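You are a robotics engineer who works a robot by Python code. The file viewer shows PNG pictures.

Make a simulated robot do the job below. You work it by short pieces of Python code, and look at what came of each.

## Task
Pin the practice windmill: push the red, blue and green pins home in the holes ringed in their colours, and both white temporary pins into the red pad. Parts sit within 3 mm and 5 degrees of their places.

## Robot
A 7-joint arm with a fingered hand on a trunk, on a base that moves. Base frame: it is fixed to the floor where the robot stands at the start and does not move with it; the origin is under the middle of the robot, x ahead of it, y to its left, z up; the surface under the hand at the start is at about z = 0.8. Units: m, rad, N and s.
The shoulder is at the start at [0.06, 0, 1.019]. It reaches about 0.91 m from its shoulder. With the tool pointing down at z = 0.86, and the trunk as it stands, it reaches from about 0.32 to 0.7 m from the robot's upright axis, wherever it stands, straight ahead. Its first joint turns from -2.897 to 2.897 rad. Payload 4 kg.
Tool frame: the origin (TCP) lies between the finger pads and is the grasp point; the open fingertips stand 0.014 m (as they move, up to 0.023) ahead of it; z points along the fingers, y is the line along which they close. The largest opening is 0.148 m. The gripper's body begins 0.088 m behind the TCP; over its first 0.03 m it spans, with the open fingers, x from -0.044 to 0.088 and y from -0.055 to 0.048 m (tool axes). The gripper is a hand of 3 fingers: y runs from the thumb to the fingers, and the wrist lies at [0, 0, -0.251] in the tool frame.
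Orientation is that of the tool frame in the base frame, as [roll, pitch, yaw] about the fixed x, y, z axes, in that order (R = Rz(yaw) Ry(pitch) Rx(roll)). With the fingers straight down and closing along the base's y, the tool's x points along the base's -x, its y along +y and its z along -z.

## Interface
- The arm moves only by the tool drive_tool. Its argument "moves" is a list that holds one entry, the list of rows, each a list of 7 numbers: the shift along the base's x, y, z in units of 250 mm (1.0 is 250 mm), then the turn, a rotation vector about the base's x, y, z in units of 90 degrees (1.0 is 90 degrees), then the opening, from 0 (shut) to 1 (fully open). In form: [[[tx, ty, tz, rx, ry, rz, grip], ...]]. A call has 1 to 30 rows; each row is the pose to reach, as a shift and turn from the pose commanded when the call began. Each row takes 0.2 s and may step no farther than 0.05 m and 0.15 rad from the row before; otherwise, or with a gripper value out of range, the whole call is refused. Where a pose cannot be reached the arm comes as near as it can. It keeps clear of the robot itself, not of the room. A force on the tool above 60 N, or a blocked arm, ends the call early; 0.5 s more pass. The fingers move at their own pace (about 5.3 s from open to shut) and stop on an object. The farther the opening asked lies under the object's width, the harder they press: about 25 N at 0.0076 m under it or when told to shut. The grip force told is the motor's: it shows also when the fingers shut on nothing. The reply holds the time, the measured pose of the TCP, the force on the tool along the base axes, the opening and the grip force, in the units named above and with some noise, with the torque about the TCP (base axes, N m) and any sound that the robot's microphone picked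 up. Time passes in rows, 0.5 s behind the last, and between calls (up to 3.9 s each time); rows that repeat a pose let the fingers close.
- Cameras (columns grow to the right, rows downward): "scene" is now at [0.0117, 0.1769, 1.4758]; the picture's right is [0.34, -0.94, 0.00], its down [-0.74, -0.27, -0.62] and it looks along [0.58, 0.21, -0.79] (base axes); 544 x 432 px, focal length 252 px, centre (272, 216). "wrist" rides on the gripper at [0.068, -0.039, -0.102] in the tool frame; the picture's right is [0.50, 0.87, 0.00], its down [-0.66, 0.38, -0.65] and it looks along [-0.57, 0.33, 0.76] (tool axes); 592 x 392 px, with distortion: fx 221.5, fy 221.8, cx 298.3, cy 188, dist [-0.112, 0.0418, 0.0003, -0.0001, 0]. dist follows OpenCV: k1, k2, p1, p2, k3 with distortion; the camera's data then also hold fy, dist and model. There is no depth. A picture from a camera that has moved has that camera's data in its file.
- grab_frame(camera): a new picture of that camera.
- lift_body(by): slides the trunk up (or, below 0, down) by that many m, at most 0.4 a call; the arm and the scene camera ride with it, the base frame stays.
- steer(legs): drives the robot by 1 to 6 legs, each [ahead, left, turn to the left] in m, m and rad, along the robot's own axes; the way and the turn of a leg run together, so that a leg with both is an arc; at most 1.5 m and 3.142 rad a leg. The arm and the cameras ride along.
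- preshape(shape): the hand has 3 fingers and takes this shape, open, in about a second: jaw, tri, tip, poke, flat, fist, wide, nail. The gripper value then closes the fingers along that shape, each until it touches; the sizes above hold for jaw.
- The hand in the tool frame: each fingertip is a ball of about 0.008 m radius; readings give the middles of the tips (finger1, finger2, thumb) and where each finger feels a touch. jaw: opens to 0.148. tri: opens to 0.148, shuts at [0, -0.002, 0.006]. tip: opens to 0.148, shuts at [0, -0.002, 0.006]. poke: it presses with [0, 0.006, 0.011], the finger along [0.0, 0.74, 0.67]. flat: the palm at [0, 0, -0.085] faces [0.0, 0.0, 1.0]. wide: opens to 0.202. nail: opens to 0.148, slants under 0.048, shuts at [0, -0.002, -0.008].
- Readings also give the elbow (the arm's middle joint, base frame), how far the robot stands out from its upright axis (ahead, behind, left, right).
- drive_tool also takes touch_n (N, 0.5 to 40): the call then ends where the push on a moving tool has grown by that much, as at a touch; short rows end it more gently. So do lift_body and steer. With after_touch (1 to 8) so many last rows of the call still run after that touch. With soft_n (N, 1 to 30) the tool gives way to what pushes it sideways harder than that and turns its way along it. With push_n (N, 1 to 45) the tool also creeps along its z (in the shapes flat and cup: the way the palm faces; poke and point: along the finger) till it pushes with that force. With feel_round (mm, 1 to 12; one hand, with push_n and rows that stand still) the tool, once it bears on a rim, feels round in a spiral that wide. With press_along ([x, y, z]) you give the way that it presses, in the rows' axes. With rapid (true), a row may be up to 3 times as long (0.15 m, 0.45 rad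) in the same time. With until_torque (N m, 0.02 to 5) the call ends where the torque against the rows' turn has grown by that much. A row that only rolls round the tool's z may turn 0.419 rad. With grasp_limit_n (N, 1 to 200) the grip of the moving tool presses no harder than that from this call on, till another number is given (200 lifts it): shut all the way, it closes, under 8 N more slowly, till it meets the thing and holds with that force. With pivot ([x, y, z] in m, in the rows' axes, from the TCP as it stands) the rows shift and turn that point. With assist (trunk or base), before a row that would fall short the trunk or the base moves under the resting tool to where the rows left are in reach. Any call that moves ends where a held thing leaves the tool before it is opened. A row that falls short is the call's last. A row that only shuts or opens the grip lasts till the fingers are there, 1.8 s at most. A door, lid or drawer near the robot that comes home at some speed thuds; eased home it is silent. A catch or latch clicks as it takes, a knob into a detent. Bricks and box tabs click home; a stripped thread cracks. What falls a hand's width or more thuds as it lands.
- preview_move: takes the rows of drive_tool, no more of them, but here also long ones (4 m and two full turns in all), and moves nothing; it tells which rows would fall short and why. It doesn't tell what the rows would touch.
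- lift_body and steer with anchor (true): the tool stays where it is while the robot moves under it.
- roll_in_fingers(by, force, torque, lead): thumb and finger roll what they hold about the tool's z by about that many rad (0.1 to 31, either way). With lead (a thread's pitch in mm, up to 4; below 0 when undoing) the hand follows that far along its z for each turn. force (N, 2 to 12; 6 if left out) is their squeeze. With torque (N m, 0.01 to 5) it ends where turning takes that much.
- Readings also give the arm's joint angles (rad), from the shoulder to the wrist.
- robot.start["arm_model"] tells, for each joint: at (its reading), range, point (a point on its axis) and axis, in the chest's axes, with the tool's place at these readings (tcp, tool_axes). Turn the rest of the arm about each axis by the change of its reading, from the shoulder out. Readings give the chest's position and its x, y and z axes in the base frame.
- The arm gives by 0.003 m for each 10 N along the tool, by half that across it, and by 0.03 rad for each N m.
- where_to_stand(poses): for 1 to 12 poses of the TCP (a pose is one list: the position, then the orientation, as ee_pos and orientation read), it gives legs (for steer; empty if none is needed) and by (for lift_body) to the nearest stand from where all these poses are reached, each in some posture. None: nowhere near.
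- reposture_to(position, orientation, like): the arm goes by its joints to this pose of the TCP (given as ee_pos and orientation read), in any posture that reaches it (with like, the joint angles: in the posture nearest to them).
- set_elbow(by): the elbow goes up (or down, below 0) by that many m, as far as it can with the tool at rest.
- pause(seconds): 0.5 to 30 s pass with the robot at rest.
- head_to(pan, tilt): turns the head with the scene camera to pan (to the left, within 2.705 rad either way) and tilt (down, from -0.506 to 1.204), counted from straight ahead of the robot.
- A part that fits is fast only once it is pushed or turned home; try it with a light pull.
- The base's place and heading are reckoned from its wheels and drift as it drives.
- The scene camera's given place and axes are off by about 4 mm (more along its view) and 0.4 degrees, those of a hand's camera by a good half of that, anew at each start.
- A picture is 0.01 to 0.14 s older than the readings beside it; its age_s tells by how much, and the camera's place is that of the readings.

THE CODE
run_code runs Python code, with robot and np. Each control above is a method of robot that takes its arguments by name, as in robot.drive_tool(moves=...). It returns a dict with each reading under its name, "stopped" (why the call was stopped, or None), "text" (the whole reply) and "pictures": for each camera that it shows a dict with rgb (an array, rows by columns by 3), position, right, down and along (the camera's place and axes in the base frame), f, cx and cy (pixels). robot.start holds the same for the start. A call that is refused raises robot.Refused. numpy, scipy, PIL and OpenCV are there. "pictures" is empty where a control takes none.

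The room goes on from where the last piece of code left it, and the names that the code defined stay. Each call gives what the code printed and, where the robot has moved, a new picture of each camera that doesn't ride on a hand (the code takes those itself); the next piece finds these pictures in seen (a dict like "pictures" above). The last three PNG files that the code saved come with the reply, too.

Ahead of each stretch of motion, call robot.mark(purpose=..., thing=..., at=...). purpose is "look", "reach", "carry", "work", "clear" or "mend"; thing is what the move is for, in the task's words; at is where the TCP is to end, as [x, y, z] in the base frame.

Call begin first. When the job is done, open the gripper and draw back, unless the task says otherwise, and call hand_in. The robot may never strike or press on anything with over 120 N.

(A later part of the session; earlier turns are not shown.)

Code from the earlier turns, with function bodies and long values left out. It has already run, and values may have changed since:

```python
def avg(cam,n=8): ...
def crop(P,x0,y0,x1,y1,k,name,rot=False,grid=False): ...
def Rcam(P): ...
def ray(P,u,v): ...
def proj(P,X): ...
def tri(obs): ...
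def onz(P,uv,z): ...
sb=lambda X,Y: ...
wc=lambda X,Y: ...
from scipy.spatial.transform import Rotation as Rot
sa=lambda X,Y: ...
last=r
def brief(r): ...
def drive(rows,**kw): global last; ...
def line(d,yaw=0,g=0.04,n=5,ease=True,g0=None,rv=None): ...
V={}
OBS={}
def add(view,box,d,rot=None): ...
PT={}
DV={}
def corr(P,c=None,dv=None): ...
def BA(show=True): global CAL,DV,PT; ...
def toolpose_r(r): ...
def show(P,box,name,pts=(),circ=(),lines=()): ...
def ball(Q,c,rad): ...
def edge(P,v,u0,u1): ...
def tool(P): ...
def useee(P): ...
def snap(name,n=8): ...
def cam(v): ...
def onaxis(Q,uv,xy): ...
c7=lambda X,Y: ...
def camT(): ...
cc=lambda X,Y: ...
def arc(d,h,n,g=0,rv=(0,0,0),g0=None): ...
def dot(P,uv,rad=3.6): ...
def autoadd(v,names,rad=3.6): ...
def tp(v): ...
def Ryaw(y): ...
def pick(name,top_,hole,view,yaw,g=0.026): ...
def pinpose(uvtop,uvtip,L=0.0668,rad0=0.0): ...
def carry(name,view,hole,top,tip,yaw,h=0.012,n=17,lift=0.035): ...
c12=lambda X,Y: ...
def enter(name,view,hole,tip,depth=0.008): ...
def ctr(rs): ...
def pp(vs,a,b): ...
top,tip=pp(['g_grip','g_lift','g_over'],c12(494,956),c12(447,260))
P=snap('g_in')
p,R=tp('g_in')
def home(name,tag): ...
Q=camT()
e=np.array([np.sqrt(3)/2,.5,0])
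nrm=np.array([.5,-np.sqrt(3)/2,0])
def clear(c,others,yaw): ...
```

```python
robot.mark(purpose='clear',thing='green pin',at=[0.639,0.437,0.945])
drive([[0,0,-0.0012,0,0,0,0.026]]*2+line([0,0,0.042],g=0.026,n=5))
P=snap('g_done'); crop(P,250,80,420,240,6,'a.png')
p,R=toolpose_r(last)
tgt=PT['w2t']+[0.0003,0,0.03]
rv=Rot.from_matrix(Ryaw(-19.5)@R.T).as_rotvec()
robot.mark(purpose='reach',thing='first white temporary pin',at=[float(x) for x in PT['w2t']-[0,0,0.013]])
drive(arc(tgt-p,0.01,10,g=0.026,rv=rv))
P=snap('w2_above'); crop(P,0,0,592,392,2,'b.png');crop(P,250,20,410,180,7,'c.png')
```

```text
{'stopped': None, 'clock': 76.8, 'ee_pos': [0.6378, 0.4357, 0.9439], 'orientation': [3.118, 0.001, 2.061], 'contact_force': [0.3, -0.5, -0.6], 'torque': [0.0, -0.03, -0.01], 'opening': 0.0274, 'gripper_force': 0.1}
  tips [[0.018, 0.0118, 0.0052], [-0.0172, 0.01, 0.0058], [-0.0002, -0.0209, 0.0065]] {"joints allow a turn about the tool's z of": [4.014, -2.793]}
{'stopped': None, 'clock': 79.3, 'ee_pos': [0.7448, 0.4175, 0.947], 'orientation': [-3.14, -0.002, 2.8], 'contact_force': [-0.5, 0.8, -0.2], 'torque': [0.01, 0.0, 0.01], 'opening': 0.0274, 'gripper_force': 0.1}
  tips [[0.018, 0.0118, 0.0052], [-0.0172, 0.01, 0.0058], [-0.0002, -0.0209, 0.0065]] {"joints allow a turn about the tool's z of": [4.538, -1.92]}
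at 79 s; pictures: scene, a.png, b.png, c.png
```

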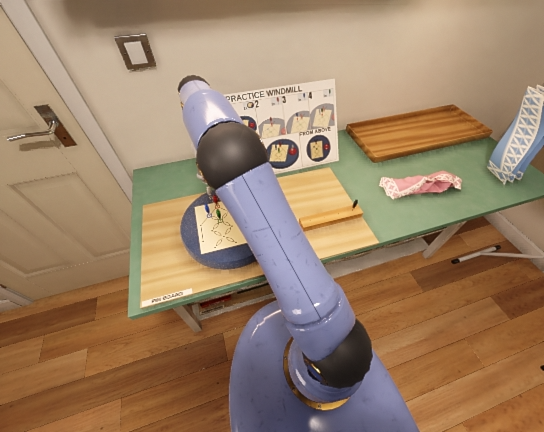

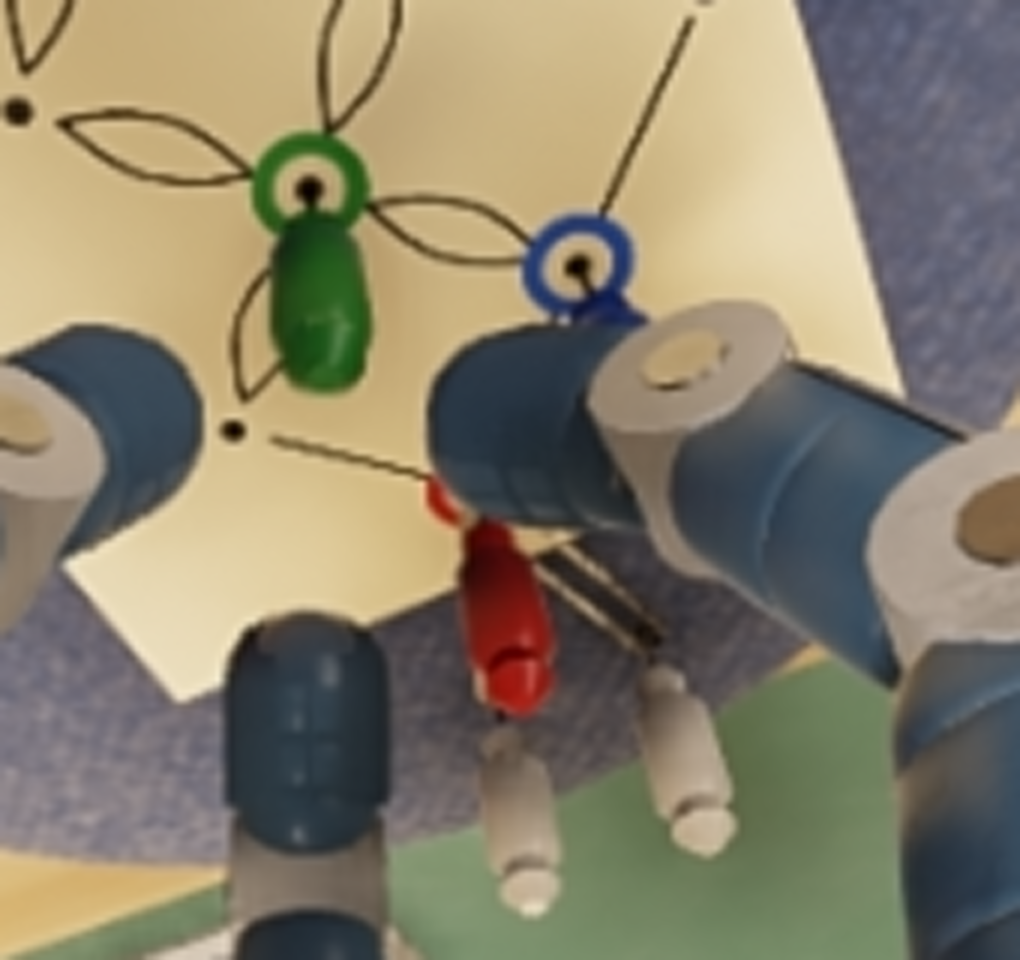

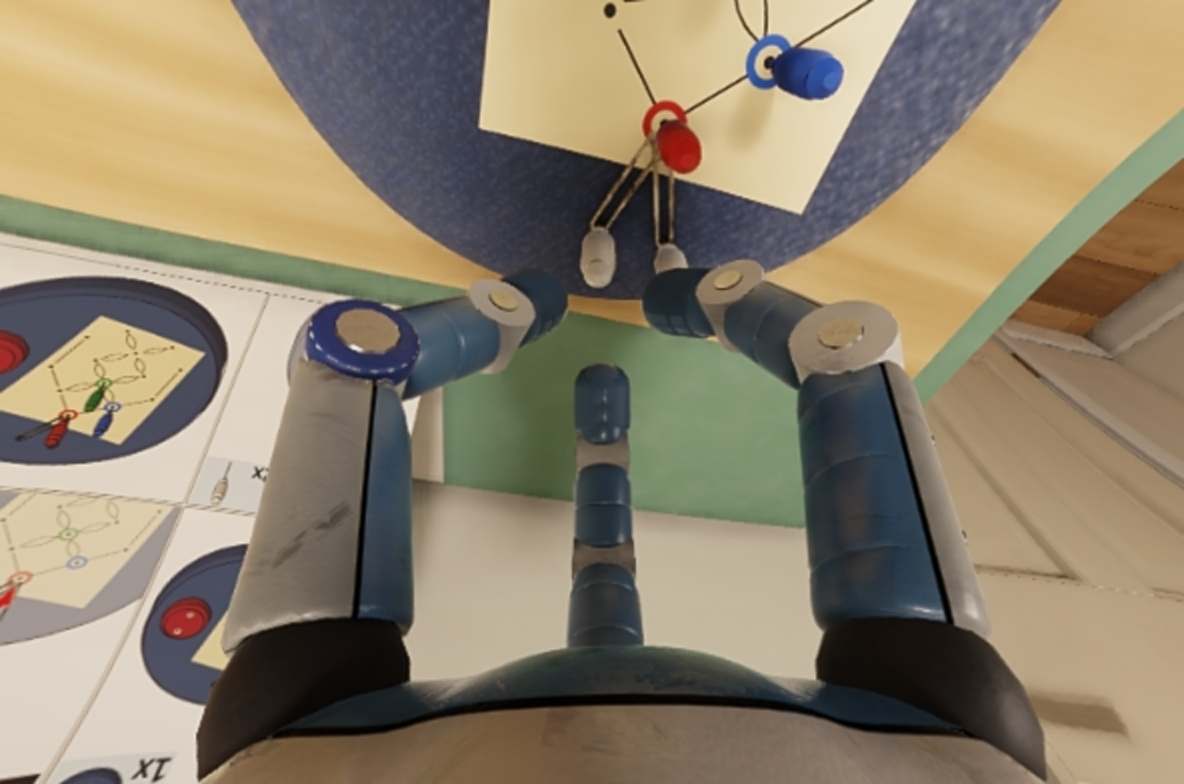

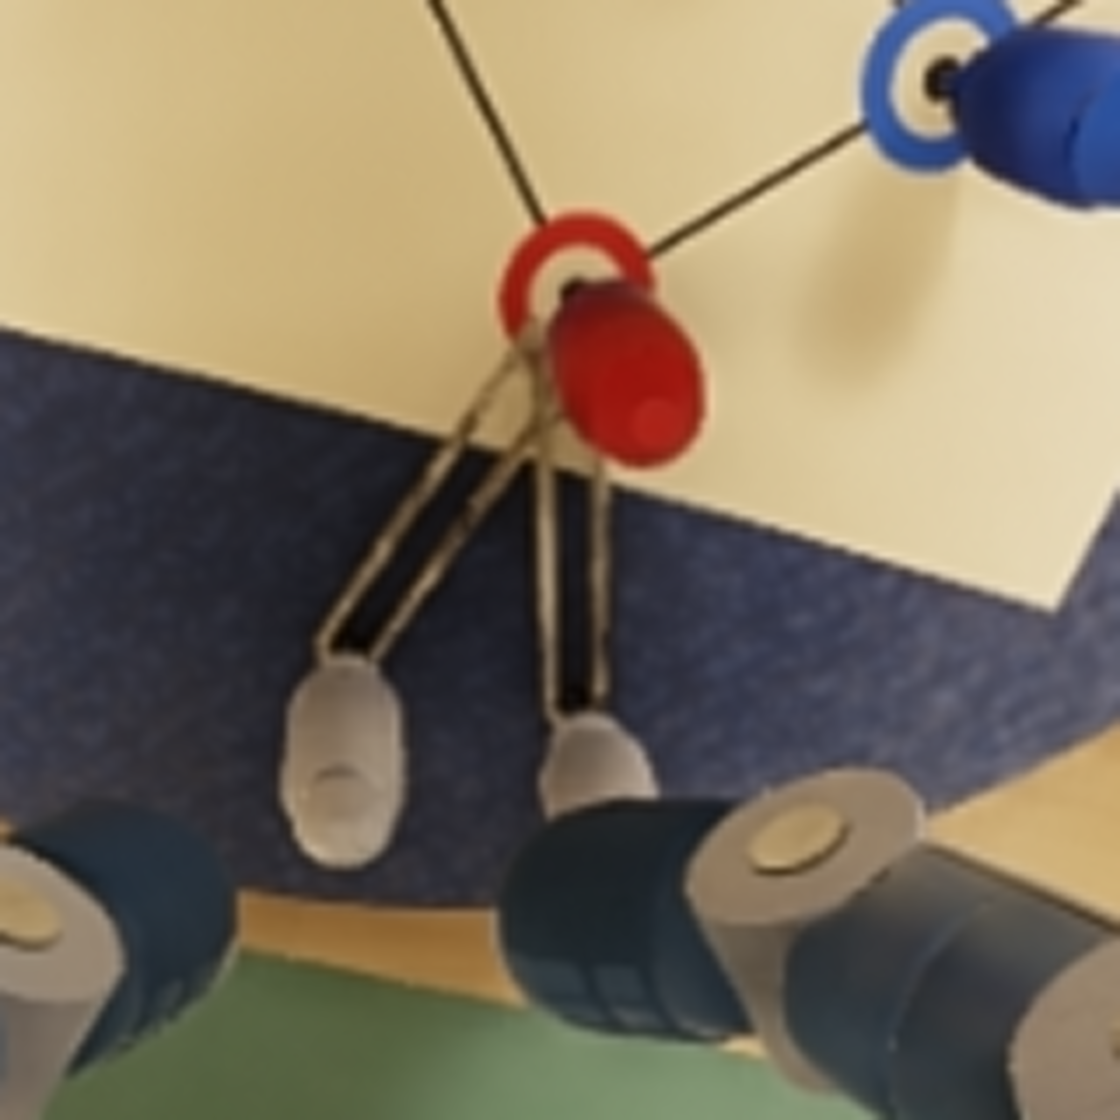

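```python
add('w2_above',(250,20,7),{'ringR':(577,292),'ringB':(941,79),'Rt2':(654,420),'w2t':(342,845),'w2h':(351,641),'w1h':(574,696),'c1':(1058,613)})
add('w2_above',(0,0,2),{'c2':(479,128),'Bt2':(832.5,79)})
autoadd('w2_above',['d1'],5)
autoadd('g_done',['d1','d2','d3','d4','d5','d7','d9'],5)
add('g_done',(250,80,6),{'w1t':(707,847),'w2t':(532,906),'Rt2':(520,704),'Gt2':(328,376),'w1h':(646,631)})
BA(show=['w1h','w1t','w2h','w2t','Rt2','ringR'])
print(tp('w2_above')[0], onz(cam('w2_above'),OBS['w2_above','Bt2'],0.916),PT['ringB'],onz(cam('g_done'),OBS['g_done','Gt2'],0.916),PT['ringG'])
for y in [-22,-19.5,-17]: print(y,clear('w2t',['w1t','ringR'],y))
```

```text
d1 [290.  152.7] [-1.59 -1.42]; d2 [254.2  99.5] [-1.68 -1.29]; d3 [319.5  61.7] [-2.18 -1.45]; d4 [264.3  44.3] [-1.95 -1.28]; d5 [204.6  26.6] [-1.63 -1.23]; d7 [202.4  86.4] [-1.47 -1.26]; d9 [369.3  78.9] [-2.09 -1.55]; 
CAL [-0.0014  0.0035  0.0007 -0.0033 -0.0018  0.0031] sd [0.0001 0.0013 0.0014 0.0008 0.0007 0.0006] rms 0.14790673898723875
big {('b_above', 'Gt'): array([-0.4116,  0.7293])}
Rt2 [0.7002 0.4347 0.9156] [0.0002 0.0002 0.0019]
ringR [0.7001 0.4348 0.8629] [0.0002 0.0002 0.0019]
w1h [0.7463 0.4469 0.863 ] [0.0004 0.0002 0.002 ]
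w1t [0.7456 0.4461 0.9153] [0.0003 0.0002 0.0019]
w2h [0.7444 0.4173 0.8635] [0.0003 0.0002 0.0019]
w2t [0.7446 0.4162 0.9147] [0.0004 0.0002 0.0019]
[0.7446 0.4178 0.9476] [0.6721 0.4669 0.916 ] [0.6723 0.4666 0.8629] [0.6405 0.439  0.916 ] [0.6404 0.4386 0.8628]
-22 [np.float64(3.7), np.float64(8.1)]
-19.5 [np.float64(4.7), np.float64(6.3)]
-17 [np.float64(5.7), np.float64(4.4)]
at 79 s; pictures: none, as the robot has not moved
```

```python
def pick(name,top_,hole,view,yaw,g=0.026):
    p,R=tp(view)
    tgt=np.r_[top_[:2]*0.67+hole[:2]*0.33,top_[2]-0.012]
    rv=Rot.from_matrix(Ryaw(yaw)@R.T).as_rotvec()*0.6
    robot.mark(purpose='reach',thing=name,at=[float(x) for x in tgt])
    r=drive(line(tgt-p,g=g,n=8,rv=rv))
    e=tgt-np.array(r['ee_pos']);print('err',e)
    if r['stopped'] or np.linalg.norm(r['contact_force'])>3 or r.get('touch'): return False
    e=e*0.4;e[2]=0
    r=drive([list(e)+[0,0,0,0.0]]*4,grasp_limit_n=15)
    return 0.005<r['opening']<0.014
ok=pick('first white temporary pin',PT['w2t'],PT['w2h'],'w2_above',-19)
P=snap('w2_grip'); crop(P,230,80,370,240,7,'a.png')
if ok:
    robot.mark(purpose='work',thing='first white temporary pin (pull out)',at=[0.7445,0.4166,0.935])
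    drive([[0,0,z,0,0,0,0] for z in [0.002,0.005,0.009,0.014,0.019,0.024,0.029,0.034]],touch_n=12)
    P=snap('w2_lift'); crop(P,230,80,370,240,7,'b.png')
```

```text
{'stopped': None, 'clock': 81.4, 'ee_pos': [0.7469, 0.4162, 0.9019], 'orientation': [-3.14, -0.001, 2.799], 'contact_force': [0.0, -0.2, 0.8], 'torque': [0.03, 0.03, 0.02], 'opening': 0.0274, 'gripper_force': 0.1}
  tips [[0.018, 0.0118, 0.0052], [-0.0172, 0.01, 0.0058], [-0.0002, -0.0209, 0.0065]] {"joints allow a turn about the tool's z of": [4.712, -2.269]}
err [-0.0023  0.0003  0.0008]
{'stopped': None, 'clock': 83.3, 'ee_pos': [0.7443, 0.4177, 0.901], 'orientation': [-3.14, -0.001, 2.799], 'contact_force': [-0.7, -0.4, 0.6], 'torque': [-0.01, -0.01, 0.01], 'opening': 0.0101, 'gripper_force': 15.1}
  tips [[0.0103, 0.0075, 0.0055], [-0.0092, 0.0064, 0.0048], [0.0007, -0.0104, 0.0053]] {'mean force': [0.01, 0.17, 0.26], 'touch': [[0.0056, 0.0041, 0.0041], [-0.0053, 0.0034, 0.0051], [-0.0002, -0.0049, 0.0056]], "joints allow a turn about the tool's z of": [4.712, -2.269]}
{'stopped': None, 'clock': 85.3, 'ee_pos': [0.7459, 0.4169, 0.9368], 'orientation': [-3.14, -0.001, 2.799], 'contact_force': [0.7, 0.7, 0.9], 'torque': [0.01, 0.02, 0.0], 'opening': 0.0101, 'gripper_force': 15.1}
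  tips [[0.0103, 0.0075, 0.0055], [-0.0092, 0.0064, 0.0048], [0.0007, -0.0104, 0.0053]] {'touch': [[0.0058, 0.0037, 0.0052], [-0.0042, 0.0031, 0.0048], [0.0007, -0.0048, 0.0064]], "joints allow a turn about the tool's z of": [4.712, -1.92]}
at 85 s; pictures: scene, a.png, b.png
```

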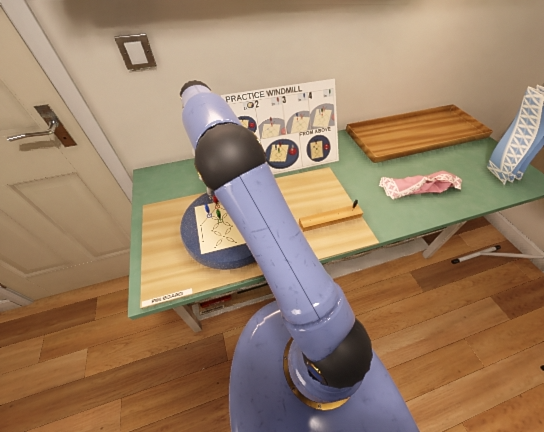

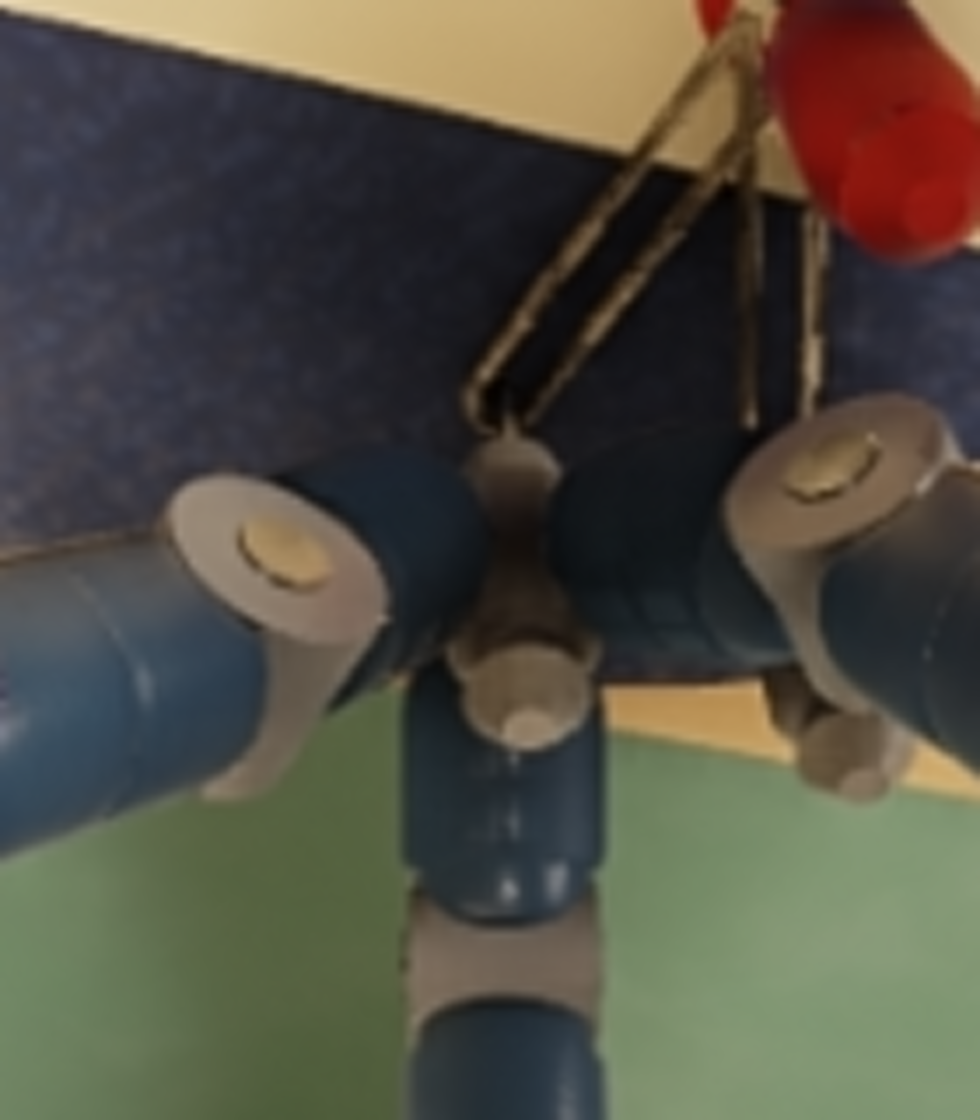

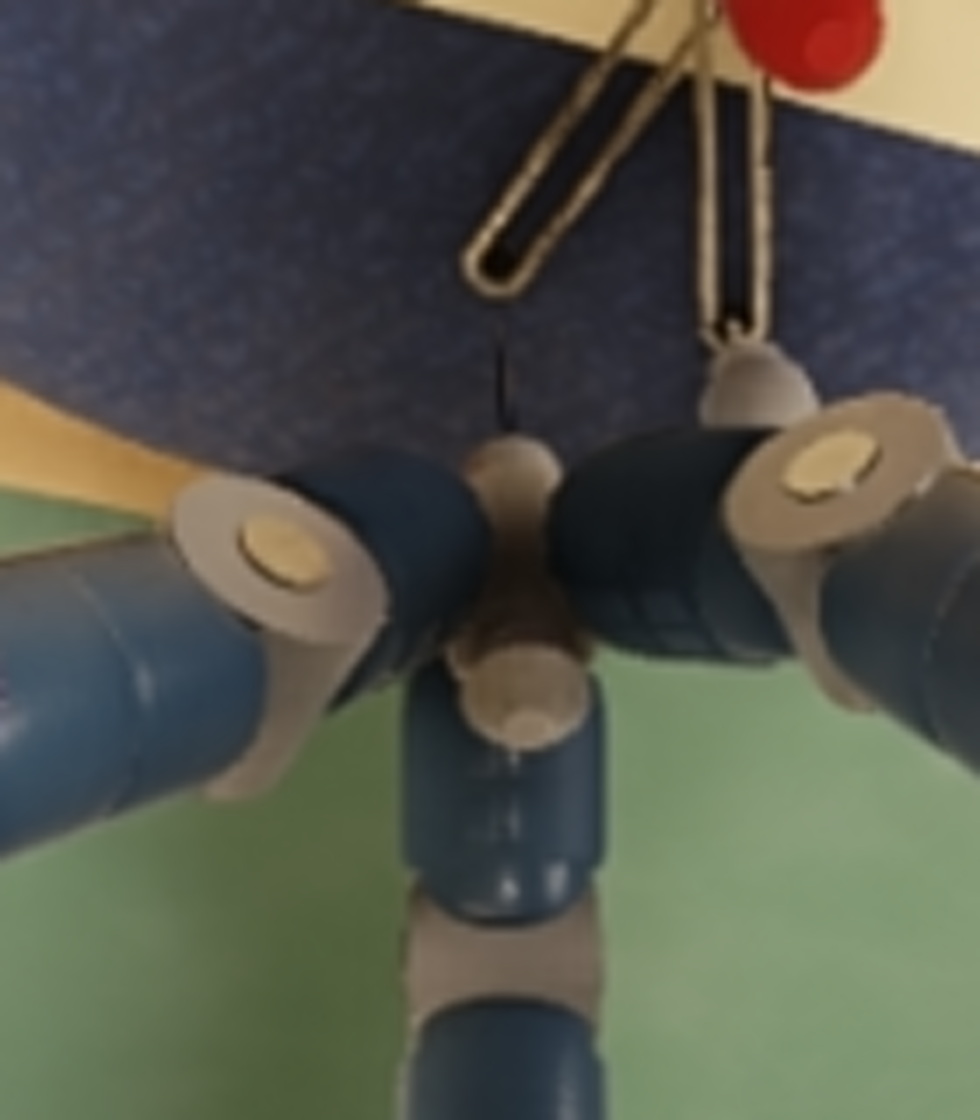

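```python
top,tip=pp(['w2_grip','w2_lift'],cc(526,728),cc(501,330))
carry('first white temporary pin','w2_lift',PT['pad2'],top,tip,-19.5,h=0.008,n=11,lift=0.02)
P=snap('w2_over'); crop(P,265,105,335,195,12,'a.png'); crop(P,0,0,592,392,2,'b.png')
```

```text
[0.0006 0.001 ] [ 0.0009  0.0015 -0.0139] [0.0001 0.0006 0.0546]
rv [0.0172 0.0059 0.0022] tgt [0.616  0.3158 0.9474]
{'stopped': None, 'clock': 88.0, 'ee_pos': [0.613, 0.3143, 0.9482], 'orientation': [3.129, -0.011, 2.805], 'contact_force': [0.1, -0.7, -0.2], 'torque': [-0.01, 0.0, -0.01], 'opening': 0.0101, 'gripper_force': 14.5}
  tips [[0.0103, 0.0075, 0.0055], [-0.0092, 0.0064, 0.0048], [0.0007, -0.0104, 0.0053]] {'touch': [[0.0068, 0.004, 0.0055], [-0.005, 0.003, 0.0054], [-0.0001, -0.0052, 0.0056]], "joints allow a turn about the tool's z of": [5.236, -1.745]}
at 88 s; pictures: scene, a.png, b.png
```

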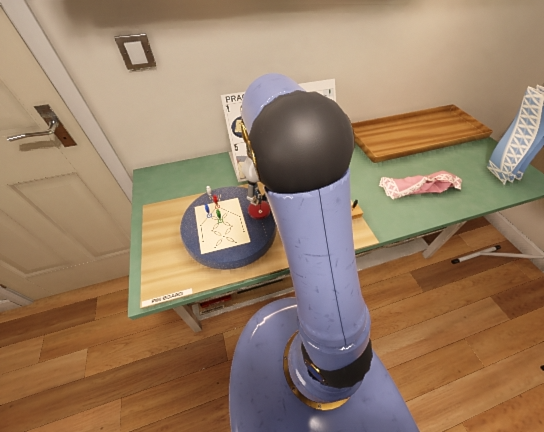

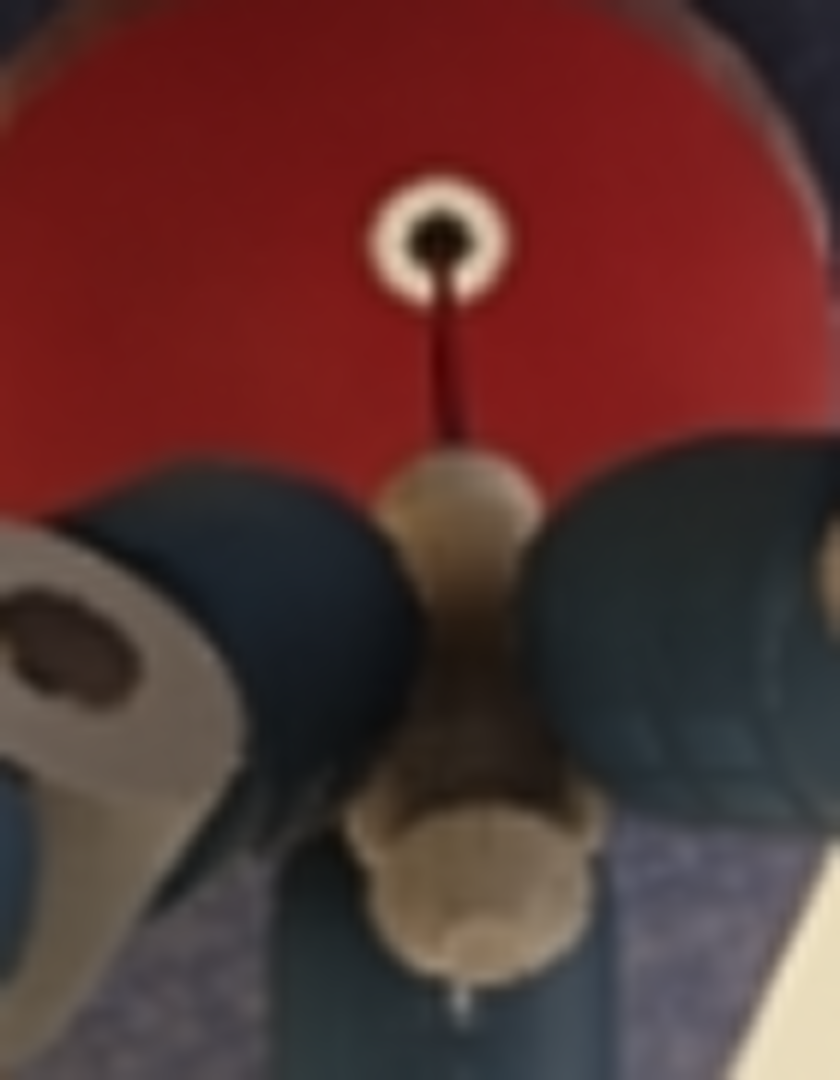

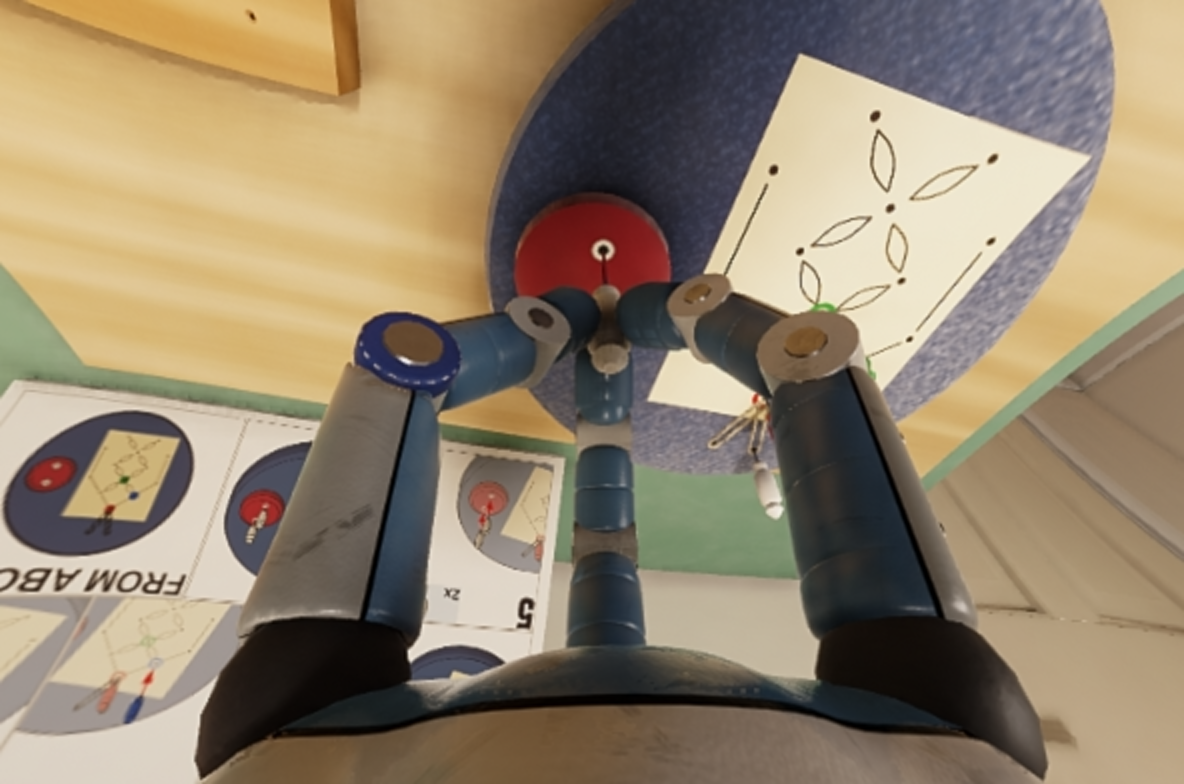

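```python
autoadd('w2_over',['d2','d3','d4','d5','d6','d7','d8','d9'],5);add('w2_over',(265,105,12),{'pad2':(440,240)})
BA(show=['pad2']);print(DV['w2_over'])
top,tip=pp(['w2_grip','w2_lift','w2_over'],c12(481,948),c12(439,257))
enter('first white temporary pin into the red pad','w2_over',PT['pad2'],tip,depth=0.007)
P=snap('w2_in'); crop(P,265,105,335,195,12,'a.png')
autoadd('w2_in',['d2','d3','d4','d5','d6','d7','d8'],5.3);BA(show=['pad2'])
p,R=tp('w2_in');print(PT['pad2']-(p+R@tip))
```

```text
d2 [399.9 126. ] [-0.21 -0.53]; d3 [450.4 140.6] [-0.27 -1.29]; d4 [444.9 104.4] [-0.21 -0.8 ]; d5 [437.2  58.8] [-0.16 -1.17]; d6 [495.8  80. ] [ 0.15 -1.  ]; d7 [386.6  85.5] [-0.26 -0.96]; d8 [495.2 120.9] [-0.09 -0.63]; d9 [454.4 169.6] [-0.19 -0.43]; 
CAL [-0.0014  0.0035  0.0006 -0.0033 -0.0019  0.0031] sd [0.0001 0.0013 0.0014 0.0008 0.0007 0.0006] rms 0.14873432609568601
big {('b_above', 'Gt'): array([-0.4063,  0.7275])}
pad2 [0.6156 0.3171 0.8849] [0.0002 0.0002 0.0019]
[ 0.0005  0.0004  0.      0.0004 -0.0007  0.0001]
[0.0008 0.001 ] [ 0.0009  0.0015 -0.0139] [0.0006 0.0003 0.0546]
offset [ 0.0028  0.001  -0.0088]
{'stopped': None, 'clock': 89.9, 'ee_pos': [0.6161, 0.3154, 0.9331], 'orientation': [3.129, -0.013, 2.805], 'contact_force': [0.7, -0.5, -0.8], 'torque': [0.03, 0.0, -0.02], 'opening': 0.0102, 'gripper_force': 15.5}
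  tips [[0.0103, 0.0075, 0.0055], [-0.0092, 0.0064, 0.0048], [0.0007, -0.0104, 0.0053]] {'touch': [[0.0059, 0.0047, 0.0047], [-0.0059, 0.0031, 0.0043], [0.0001, -0.0043, 0.0051]], "joints allow a turn about the tool's z of": [5.236, -1.745]}
d2 [406.5 130.1] [-0.06  0.35]; d3 [459.7 145.4] [-0.21 -0.66]; d4 [455.  107.2] [0.09 0.3 ]; d5 [448.5  58. ] [ 0.19 -0.04]; d6 [511.6  80.4] [0.41 0.25]; d7 [393.2  86.9] [-0.16  0.07]; d8 [508.4 124.4] [0.2  0.46]; 
CAL [-0.0014  0.0035  0.0006 -0.0035 -0.0019  0.003 ] sd [0.0001 0.0013 0.0014 0.0008 0.0007 0.0006] rms 0.15295211016966268
big {('b_above', 'Gt'): array([-0.4116,  0.7291]), ('w2_in', 'd3'): array([0.2445, 0.7488])}
pad2 [0.6156 0.3171 0.8849] [0.0002 0.0002 0.0019]
[0.0004 0.0003 0.0065]
at 90 s; pictures: scene, a.png
```

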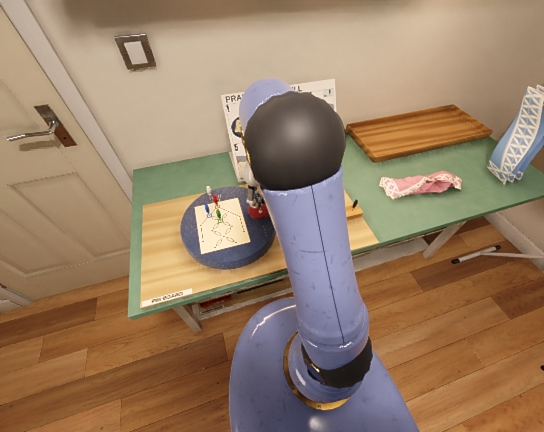

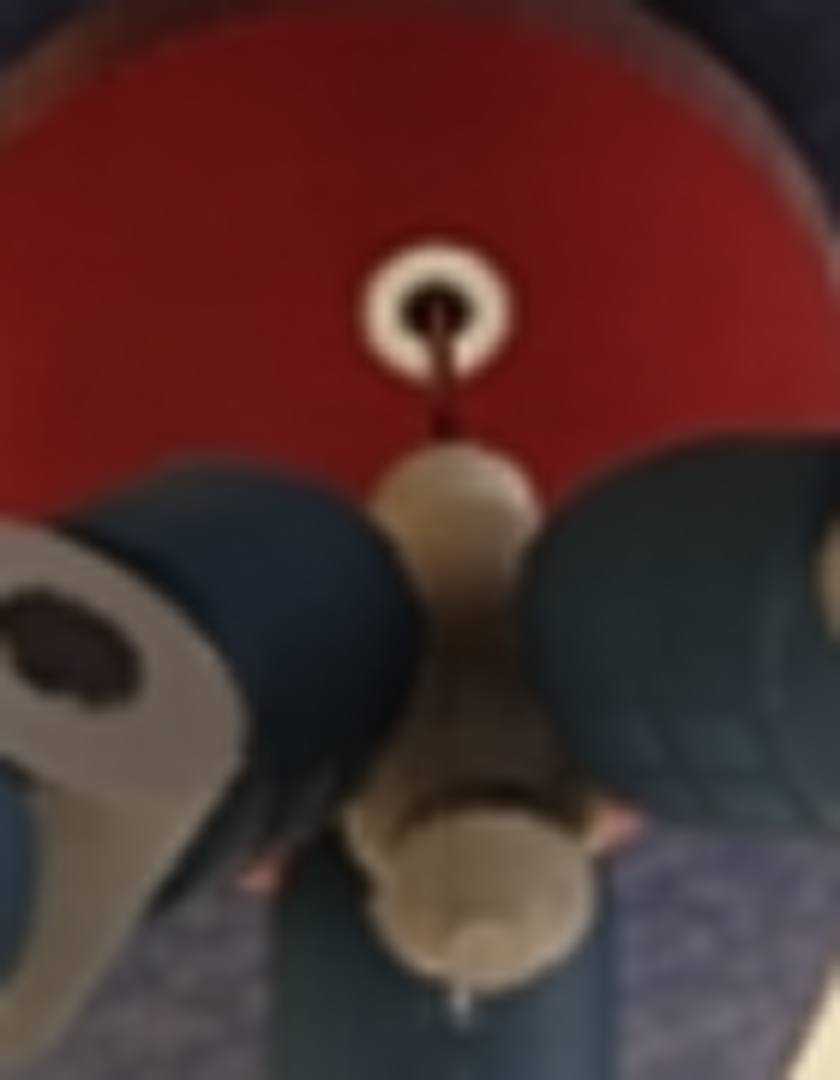

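```python
del OBS['w2_in','d3'],OBS['w2_over','d3']
print(home('first white temporary pin','w2'))
```

```text
{'stopped': "stopped in row 8: the force on the tool changed by as much as was asked; the commanded pose now lies on the row's line, as far along as the tool got", 'clock': 92.0, 'ee_pos': [0.6166, 0.3151, 0.9219], 'orientation': [3.129, -0.013, 2.805], 'contact_force': [0.2, -0.4, 3.8], 'torque': [0.03, -0.02, -0.01], 'opening': 0.0111, 'gripper_force': 14.9}
  tips [[0.0104, 0.0067, 0.0047], [-0.009, 0.0051, 0.0054], [0.0007, -0.0104, 0.0053]] {'touch': [[0.0058, 0.0038, 0.0042], [-0.0051, 0.0036, 0.005], [-0.0001, -0.0048, 0.0051]], "joints allow a turn about the tool's z of": [5.236, -1.745], 'heard': 'snap', 'stopped in row 8': "the force on the tool changed by as much as was asked; the commanded pose now lies on the row's line, as far along as the tool got"}
{'stopped': None, 'clock': 93.4, 'ee_pos': [0.6157, 0.3151, 0.9246], 'orientation': [3.129, -0.013, 2.805], 'contact_force': [-0.7, -0.4, 0.1], 'torque': [-0.01, 0.02, -0.01], 'opening': 0.011, 'gripper_force': 15.1}
  tips [[0.0104, 0.0067, 0.0047], [-0.009, 0.0051, 0.0054], [0.0007, -0.0104, 0.0053]] {'mean force': [-0.17, -0.54, -1.32], 'touch': [[0.0063, 0.0047, 0.0042], [-0.0044, 0.0038, 0.0045], [-0.0004, -0.0049, 0.0052]], "joints allow a turn about the tool's z of": [5.236, -1.745]}
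True
at 93 s; pictures: scene, a.png, b.png
```

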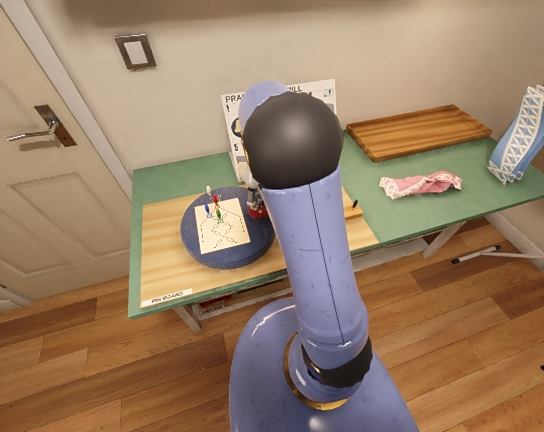

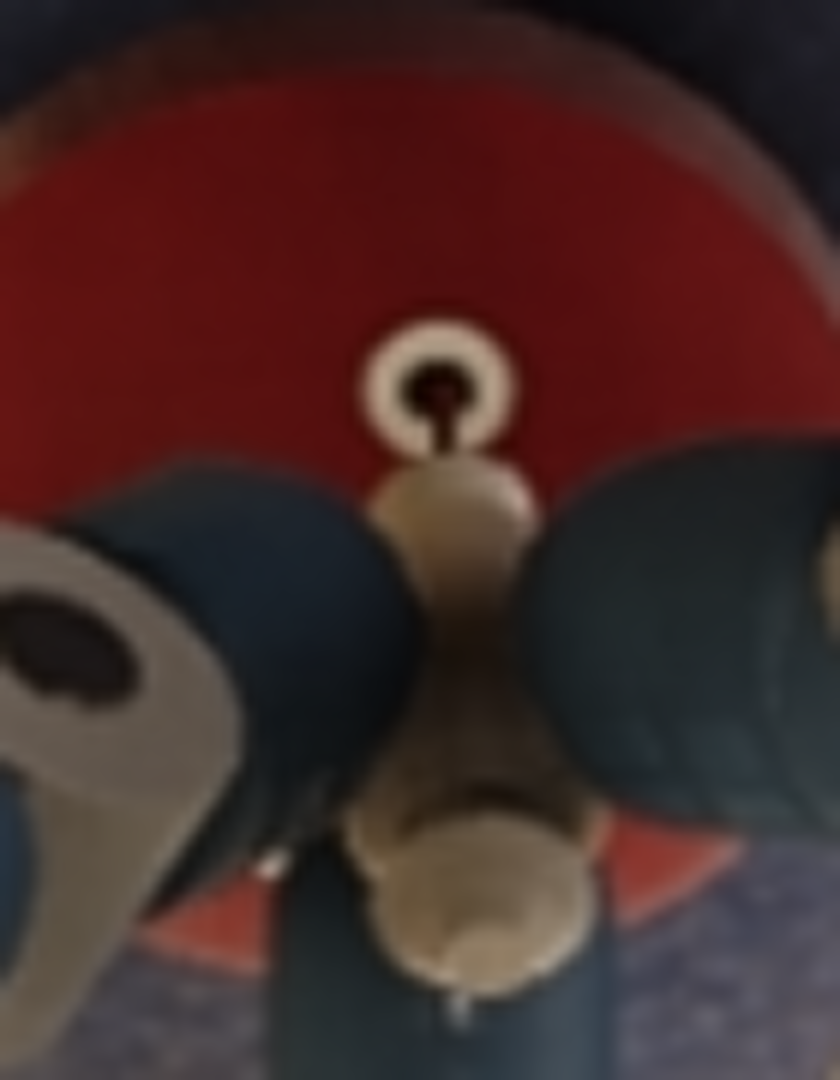

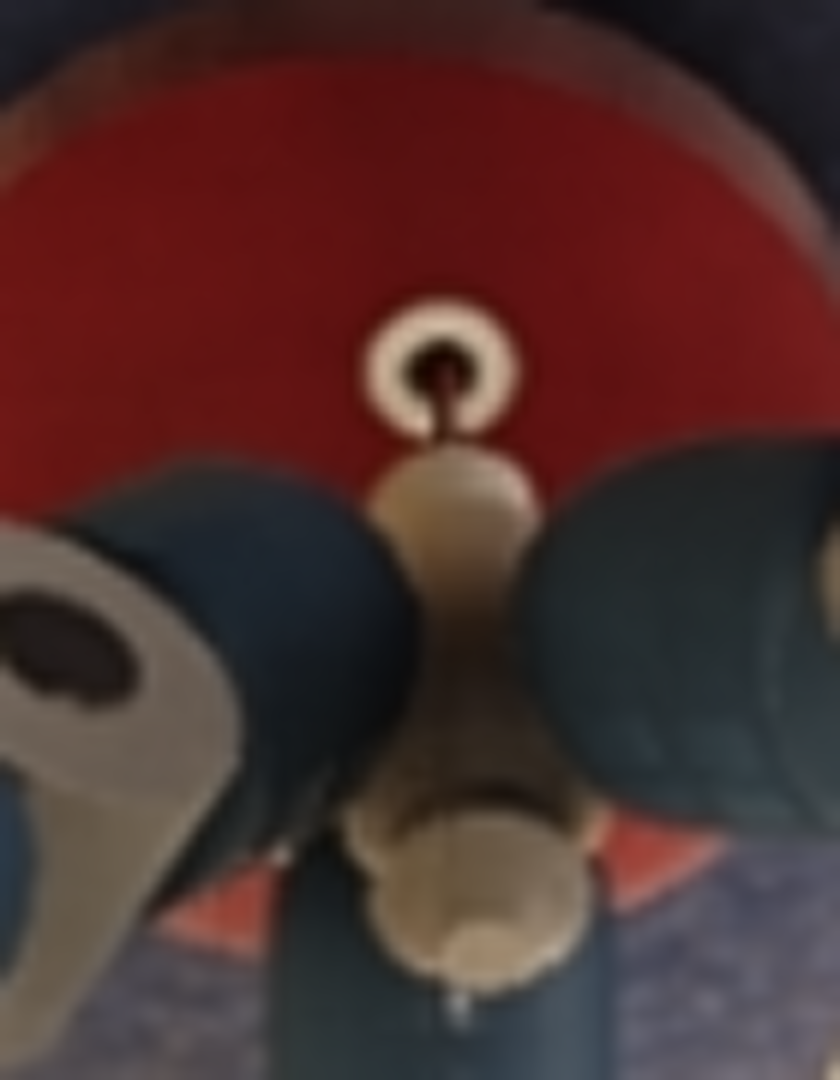

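```python
robot.mark(purpose='clear',thing='first white temporary pin',at=[0.616,0.315,0.965])
drive([[0,0,-0.0012,0,0,0,0.026]]*2+line([0,0,0.04],g=0.026,n=5))
P=snap('w2_done'); crop(P,250,80,420,240,6,'a.png')
p,R=toolpose_r(last)
tgt=PT['w1t']+[0.0003,0,0.032]
rv=Rot.from_matrix(Ryaw(-25)@R.T).as_rotvec()
robot.mark(purpose='reach',thing='second white temporary pin',at=[float(x) for x in PT['w1t']-[0,0,0.012]])
drive(arc(tgt-p,0.008,11,g=0.026,rv=rv))
P=snap('w1_above'); crop(P,0,0,592,392,2,'b.png');crop(P,220,20,380,180,7,'c.png')
```

```text
{'stopped': None, 'clock': 95.2, 'ee_pos': [0.617, 0.3158, 0.9657], 'orientation': [3.127, -0.012, 2.805], 'contact_force': [0.0, -0.1, -0.4], 'torque': [-0.01, 0.02, -0.02], 'opening': 0.0258, 'gripper_force': 0.0}
  tips [[0.0183, 0.0101, 0.0065], [-0.0176, 0.0105, 0.0064], [-0.0001, -0.0212, 0.0056]] {"joints allow a turn about the tool's z of": [5.236, -1.745]}
{'stopped': None, 'clock': 97.8, 'ee_pos': [0.7453, 0.4477, 0.9451], 'orientation': [-3.137, 0.001, 2.707], 'contact_force': [0.3, 0.0, 0.2], 'torque': [0.01, -0.01, 0.02], 'opening': 0.0258, 'gripper_force': 0.1}
  tips [[0.0183, 0.0101, 0.0065], [-0.0176, 0.0105, 0.0064], [-0.0001, -0.0212, 0.0056]] {"joints allow a turn about the tool's z of": [4.363, -2.094]}
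at 98 s; pictures: scene, a.png, b.png, c.png
```

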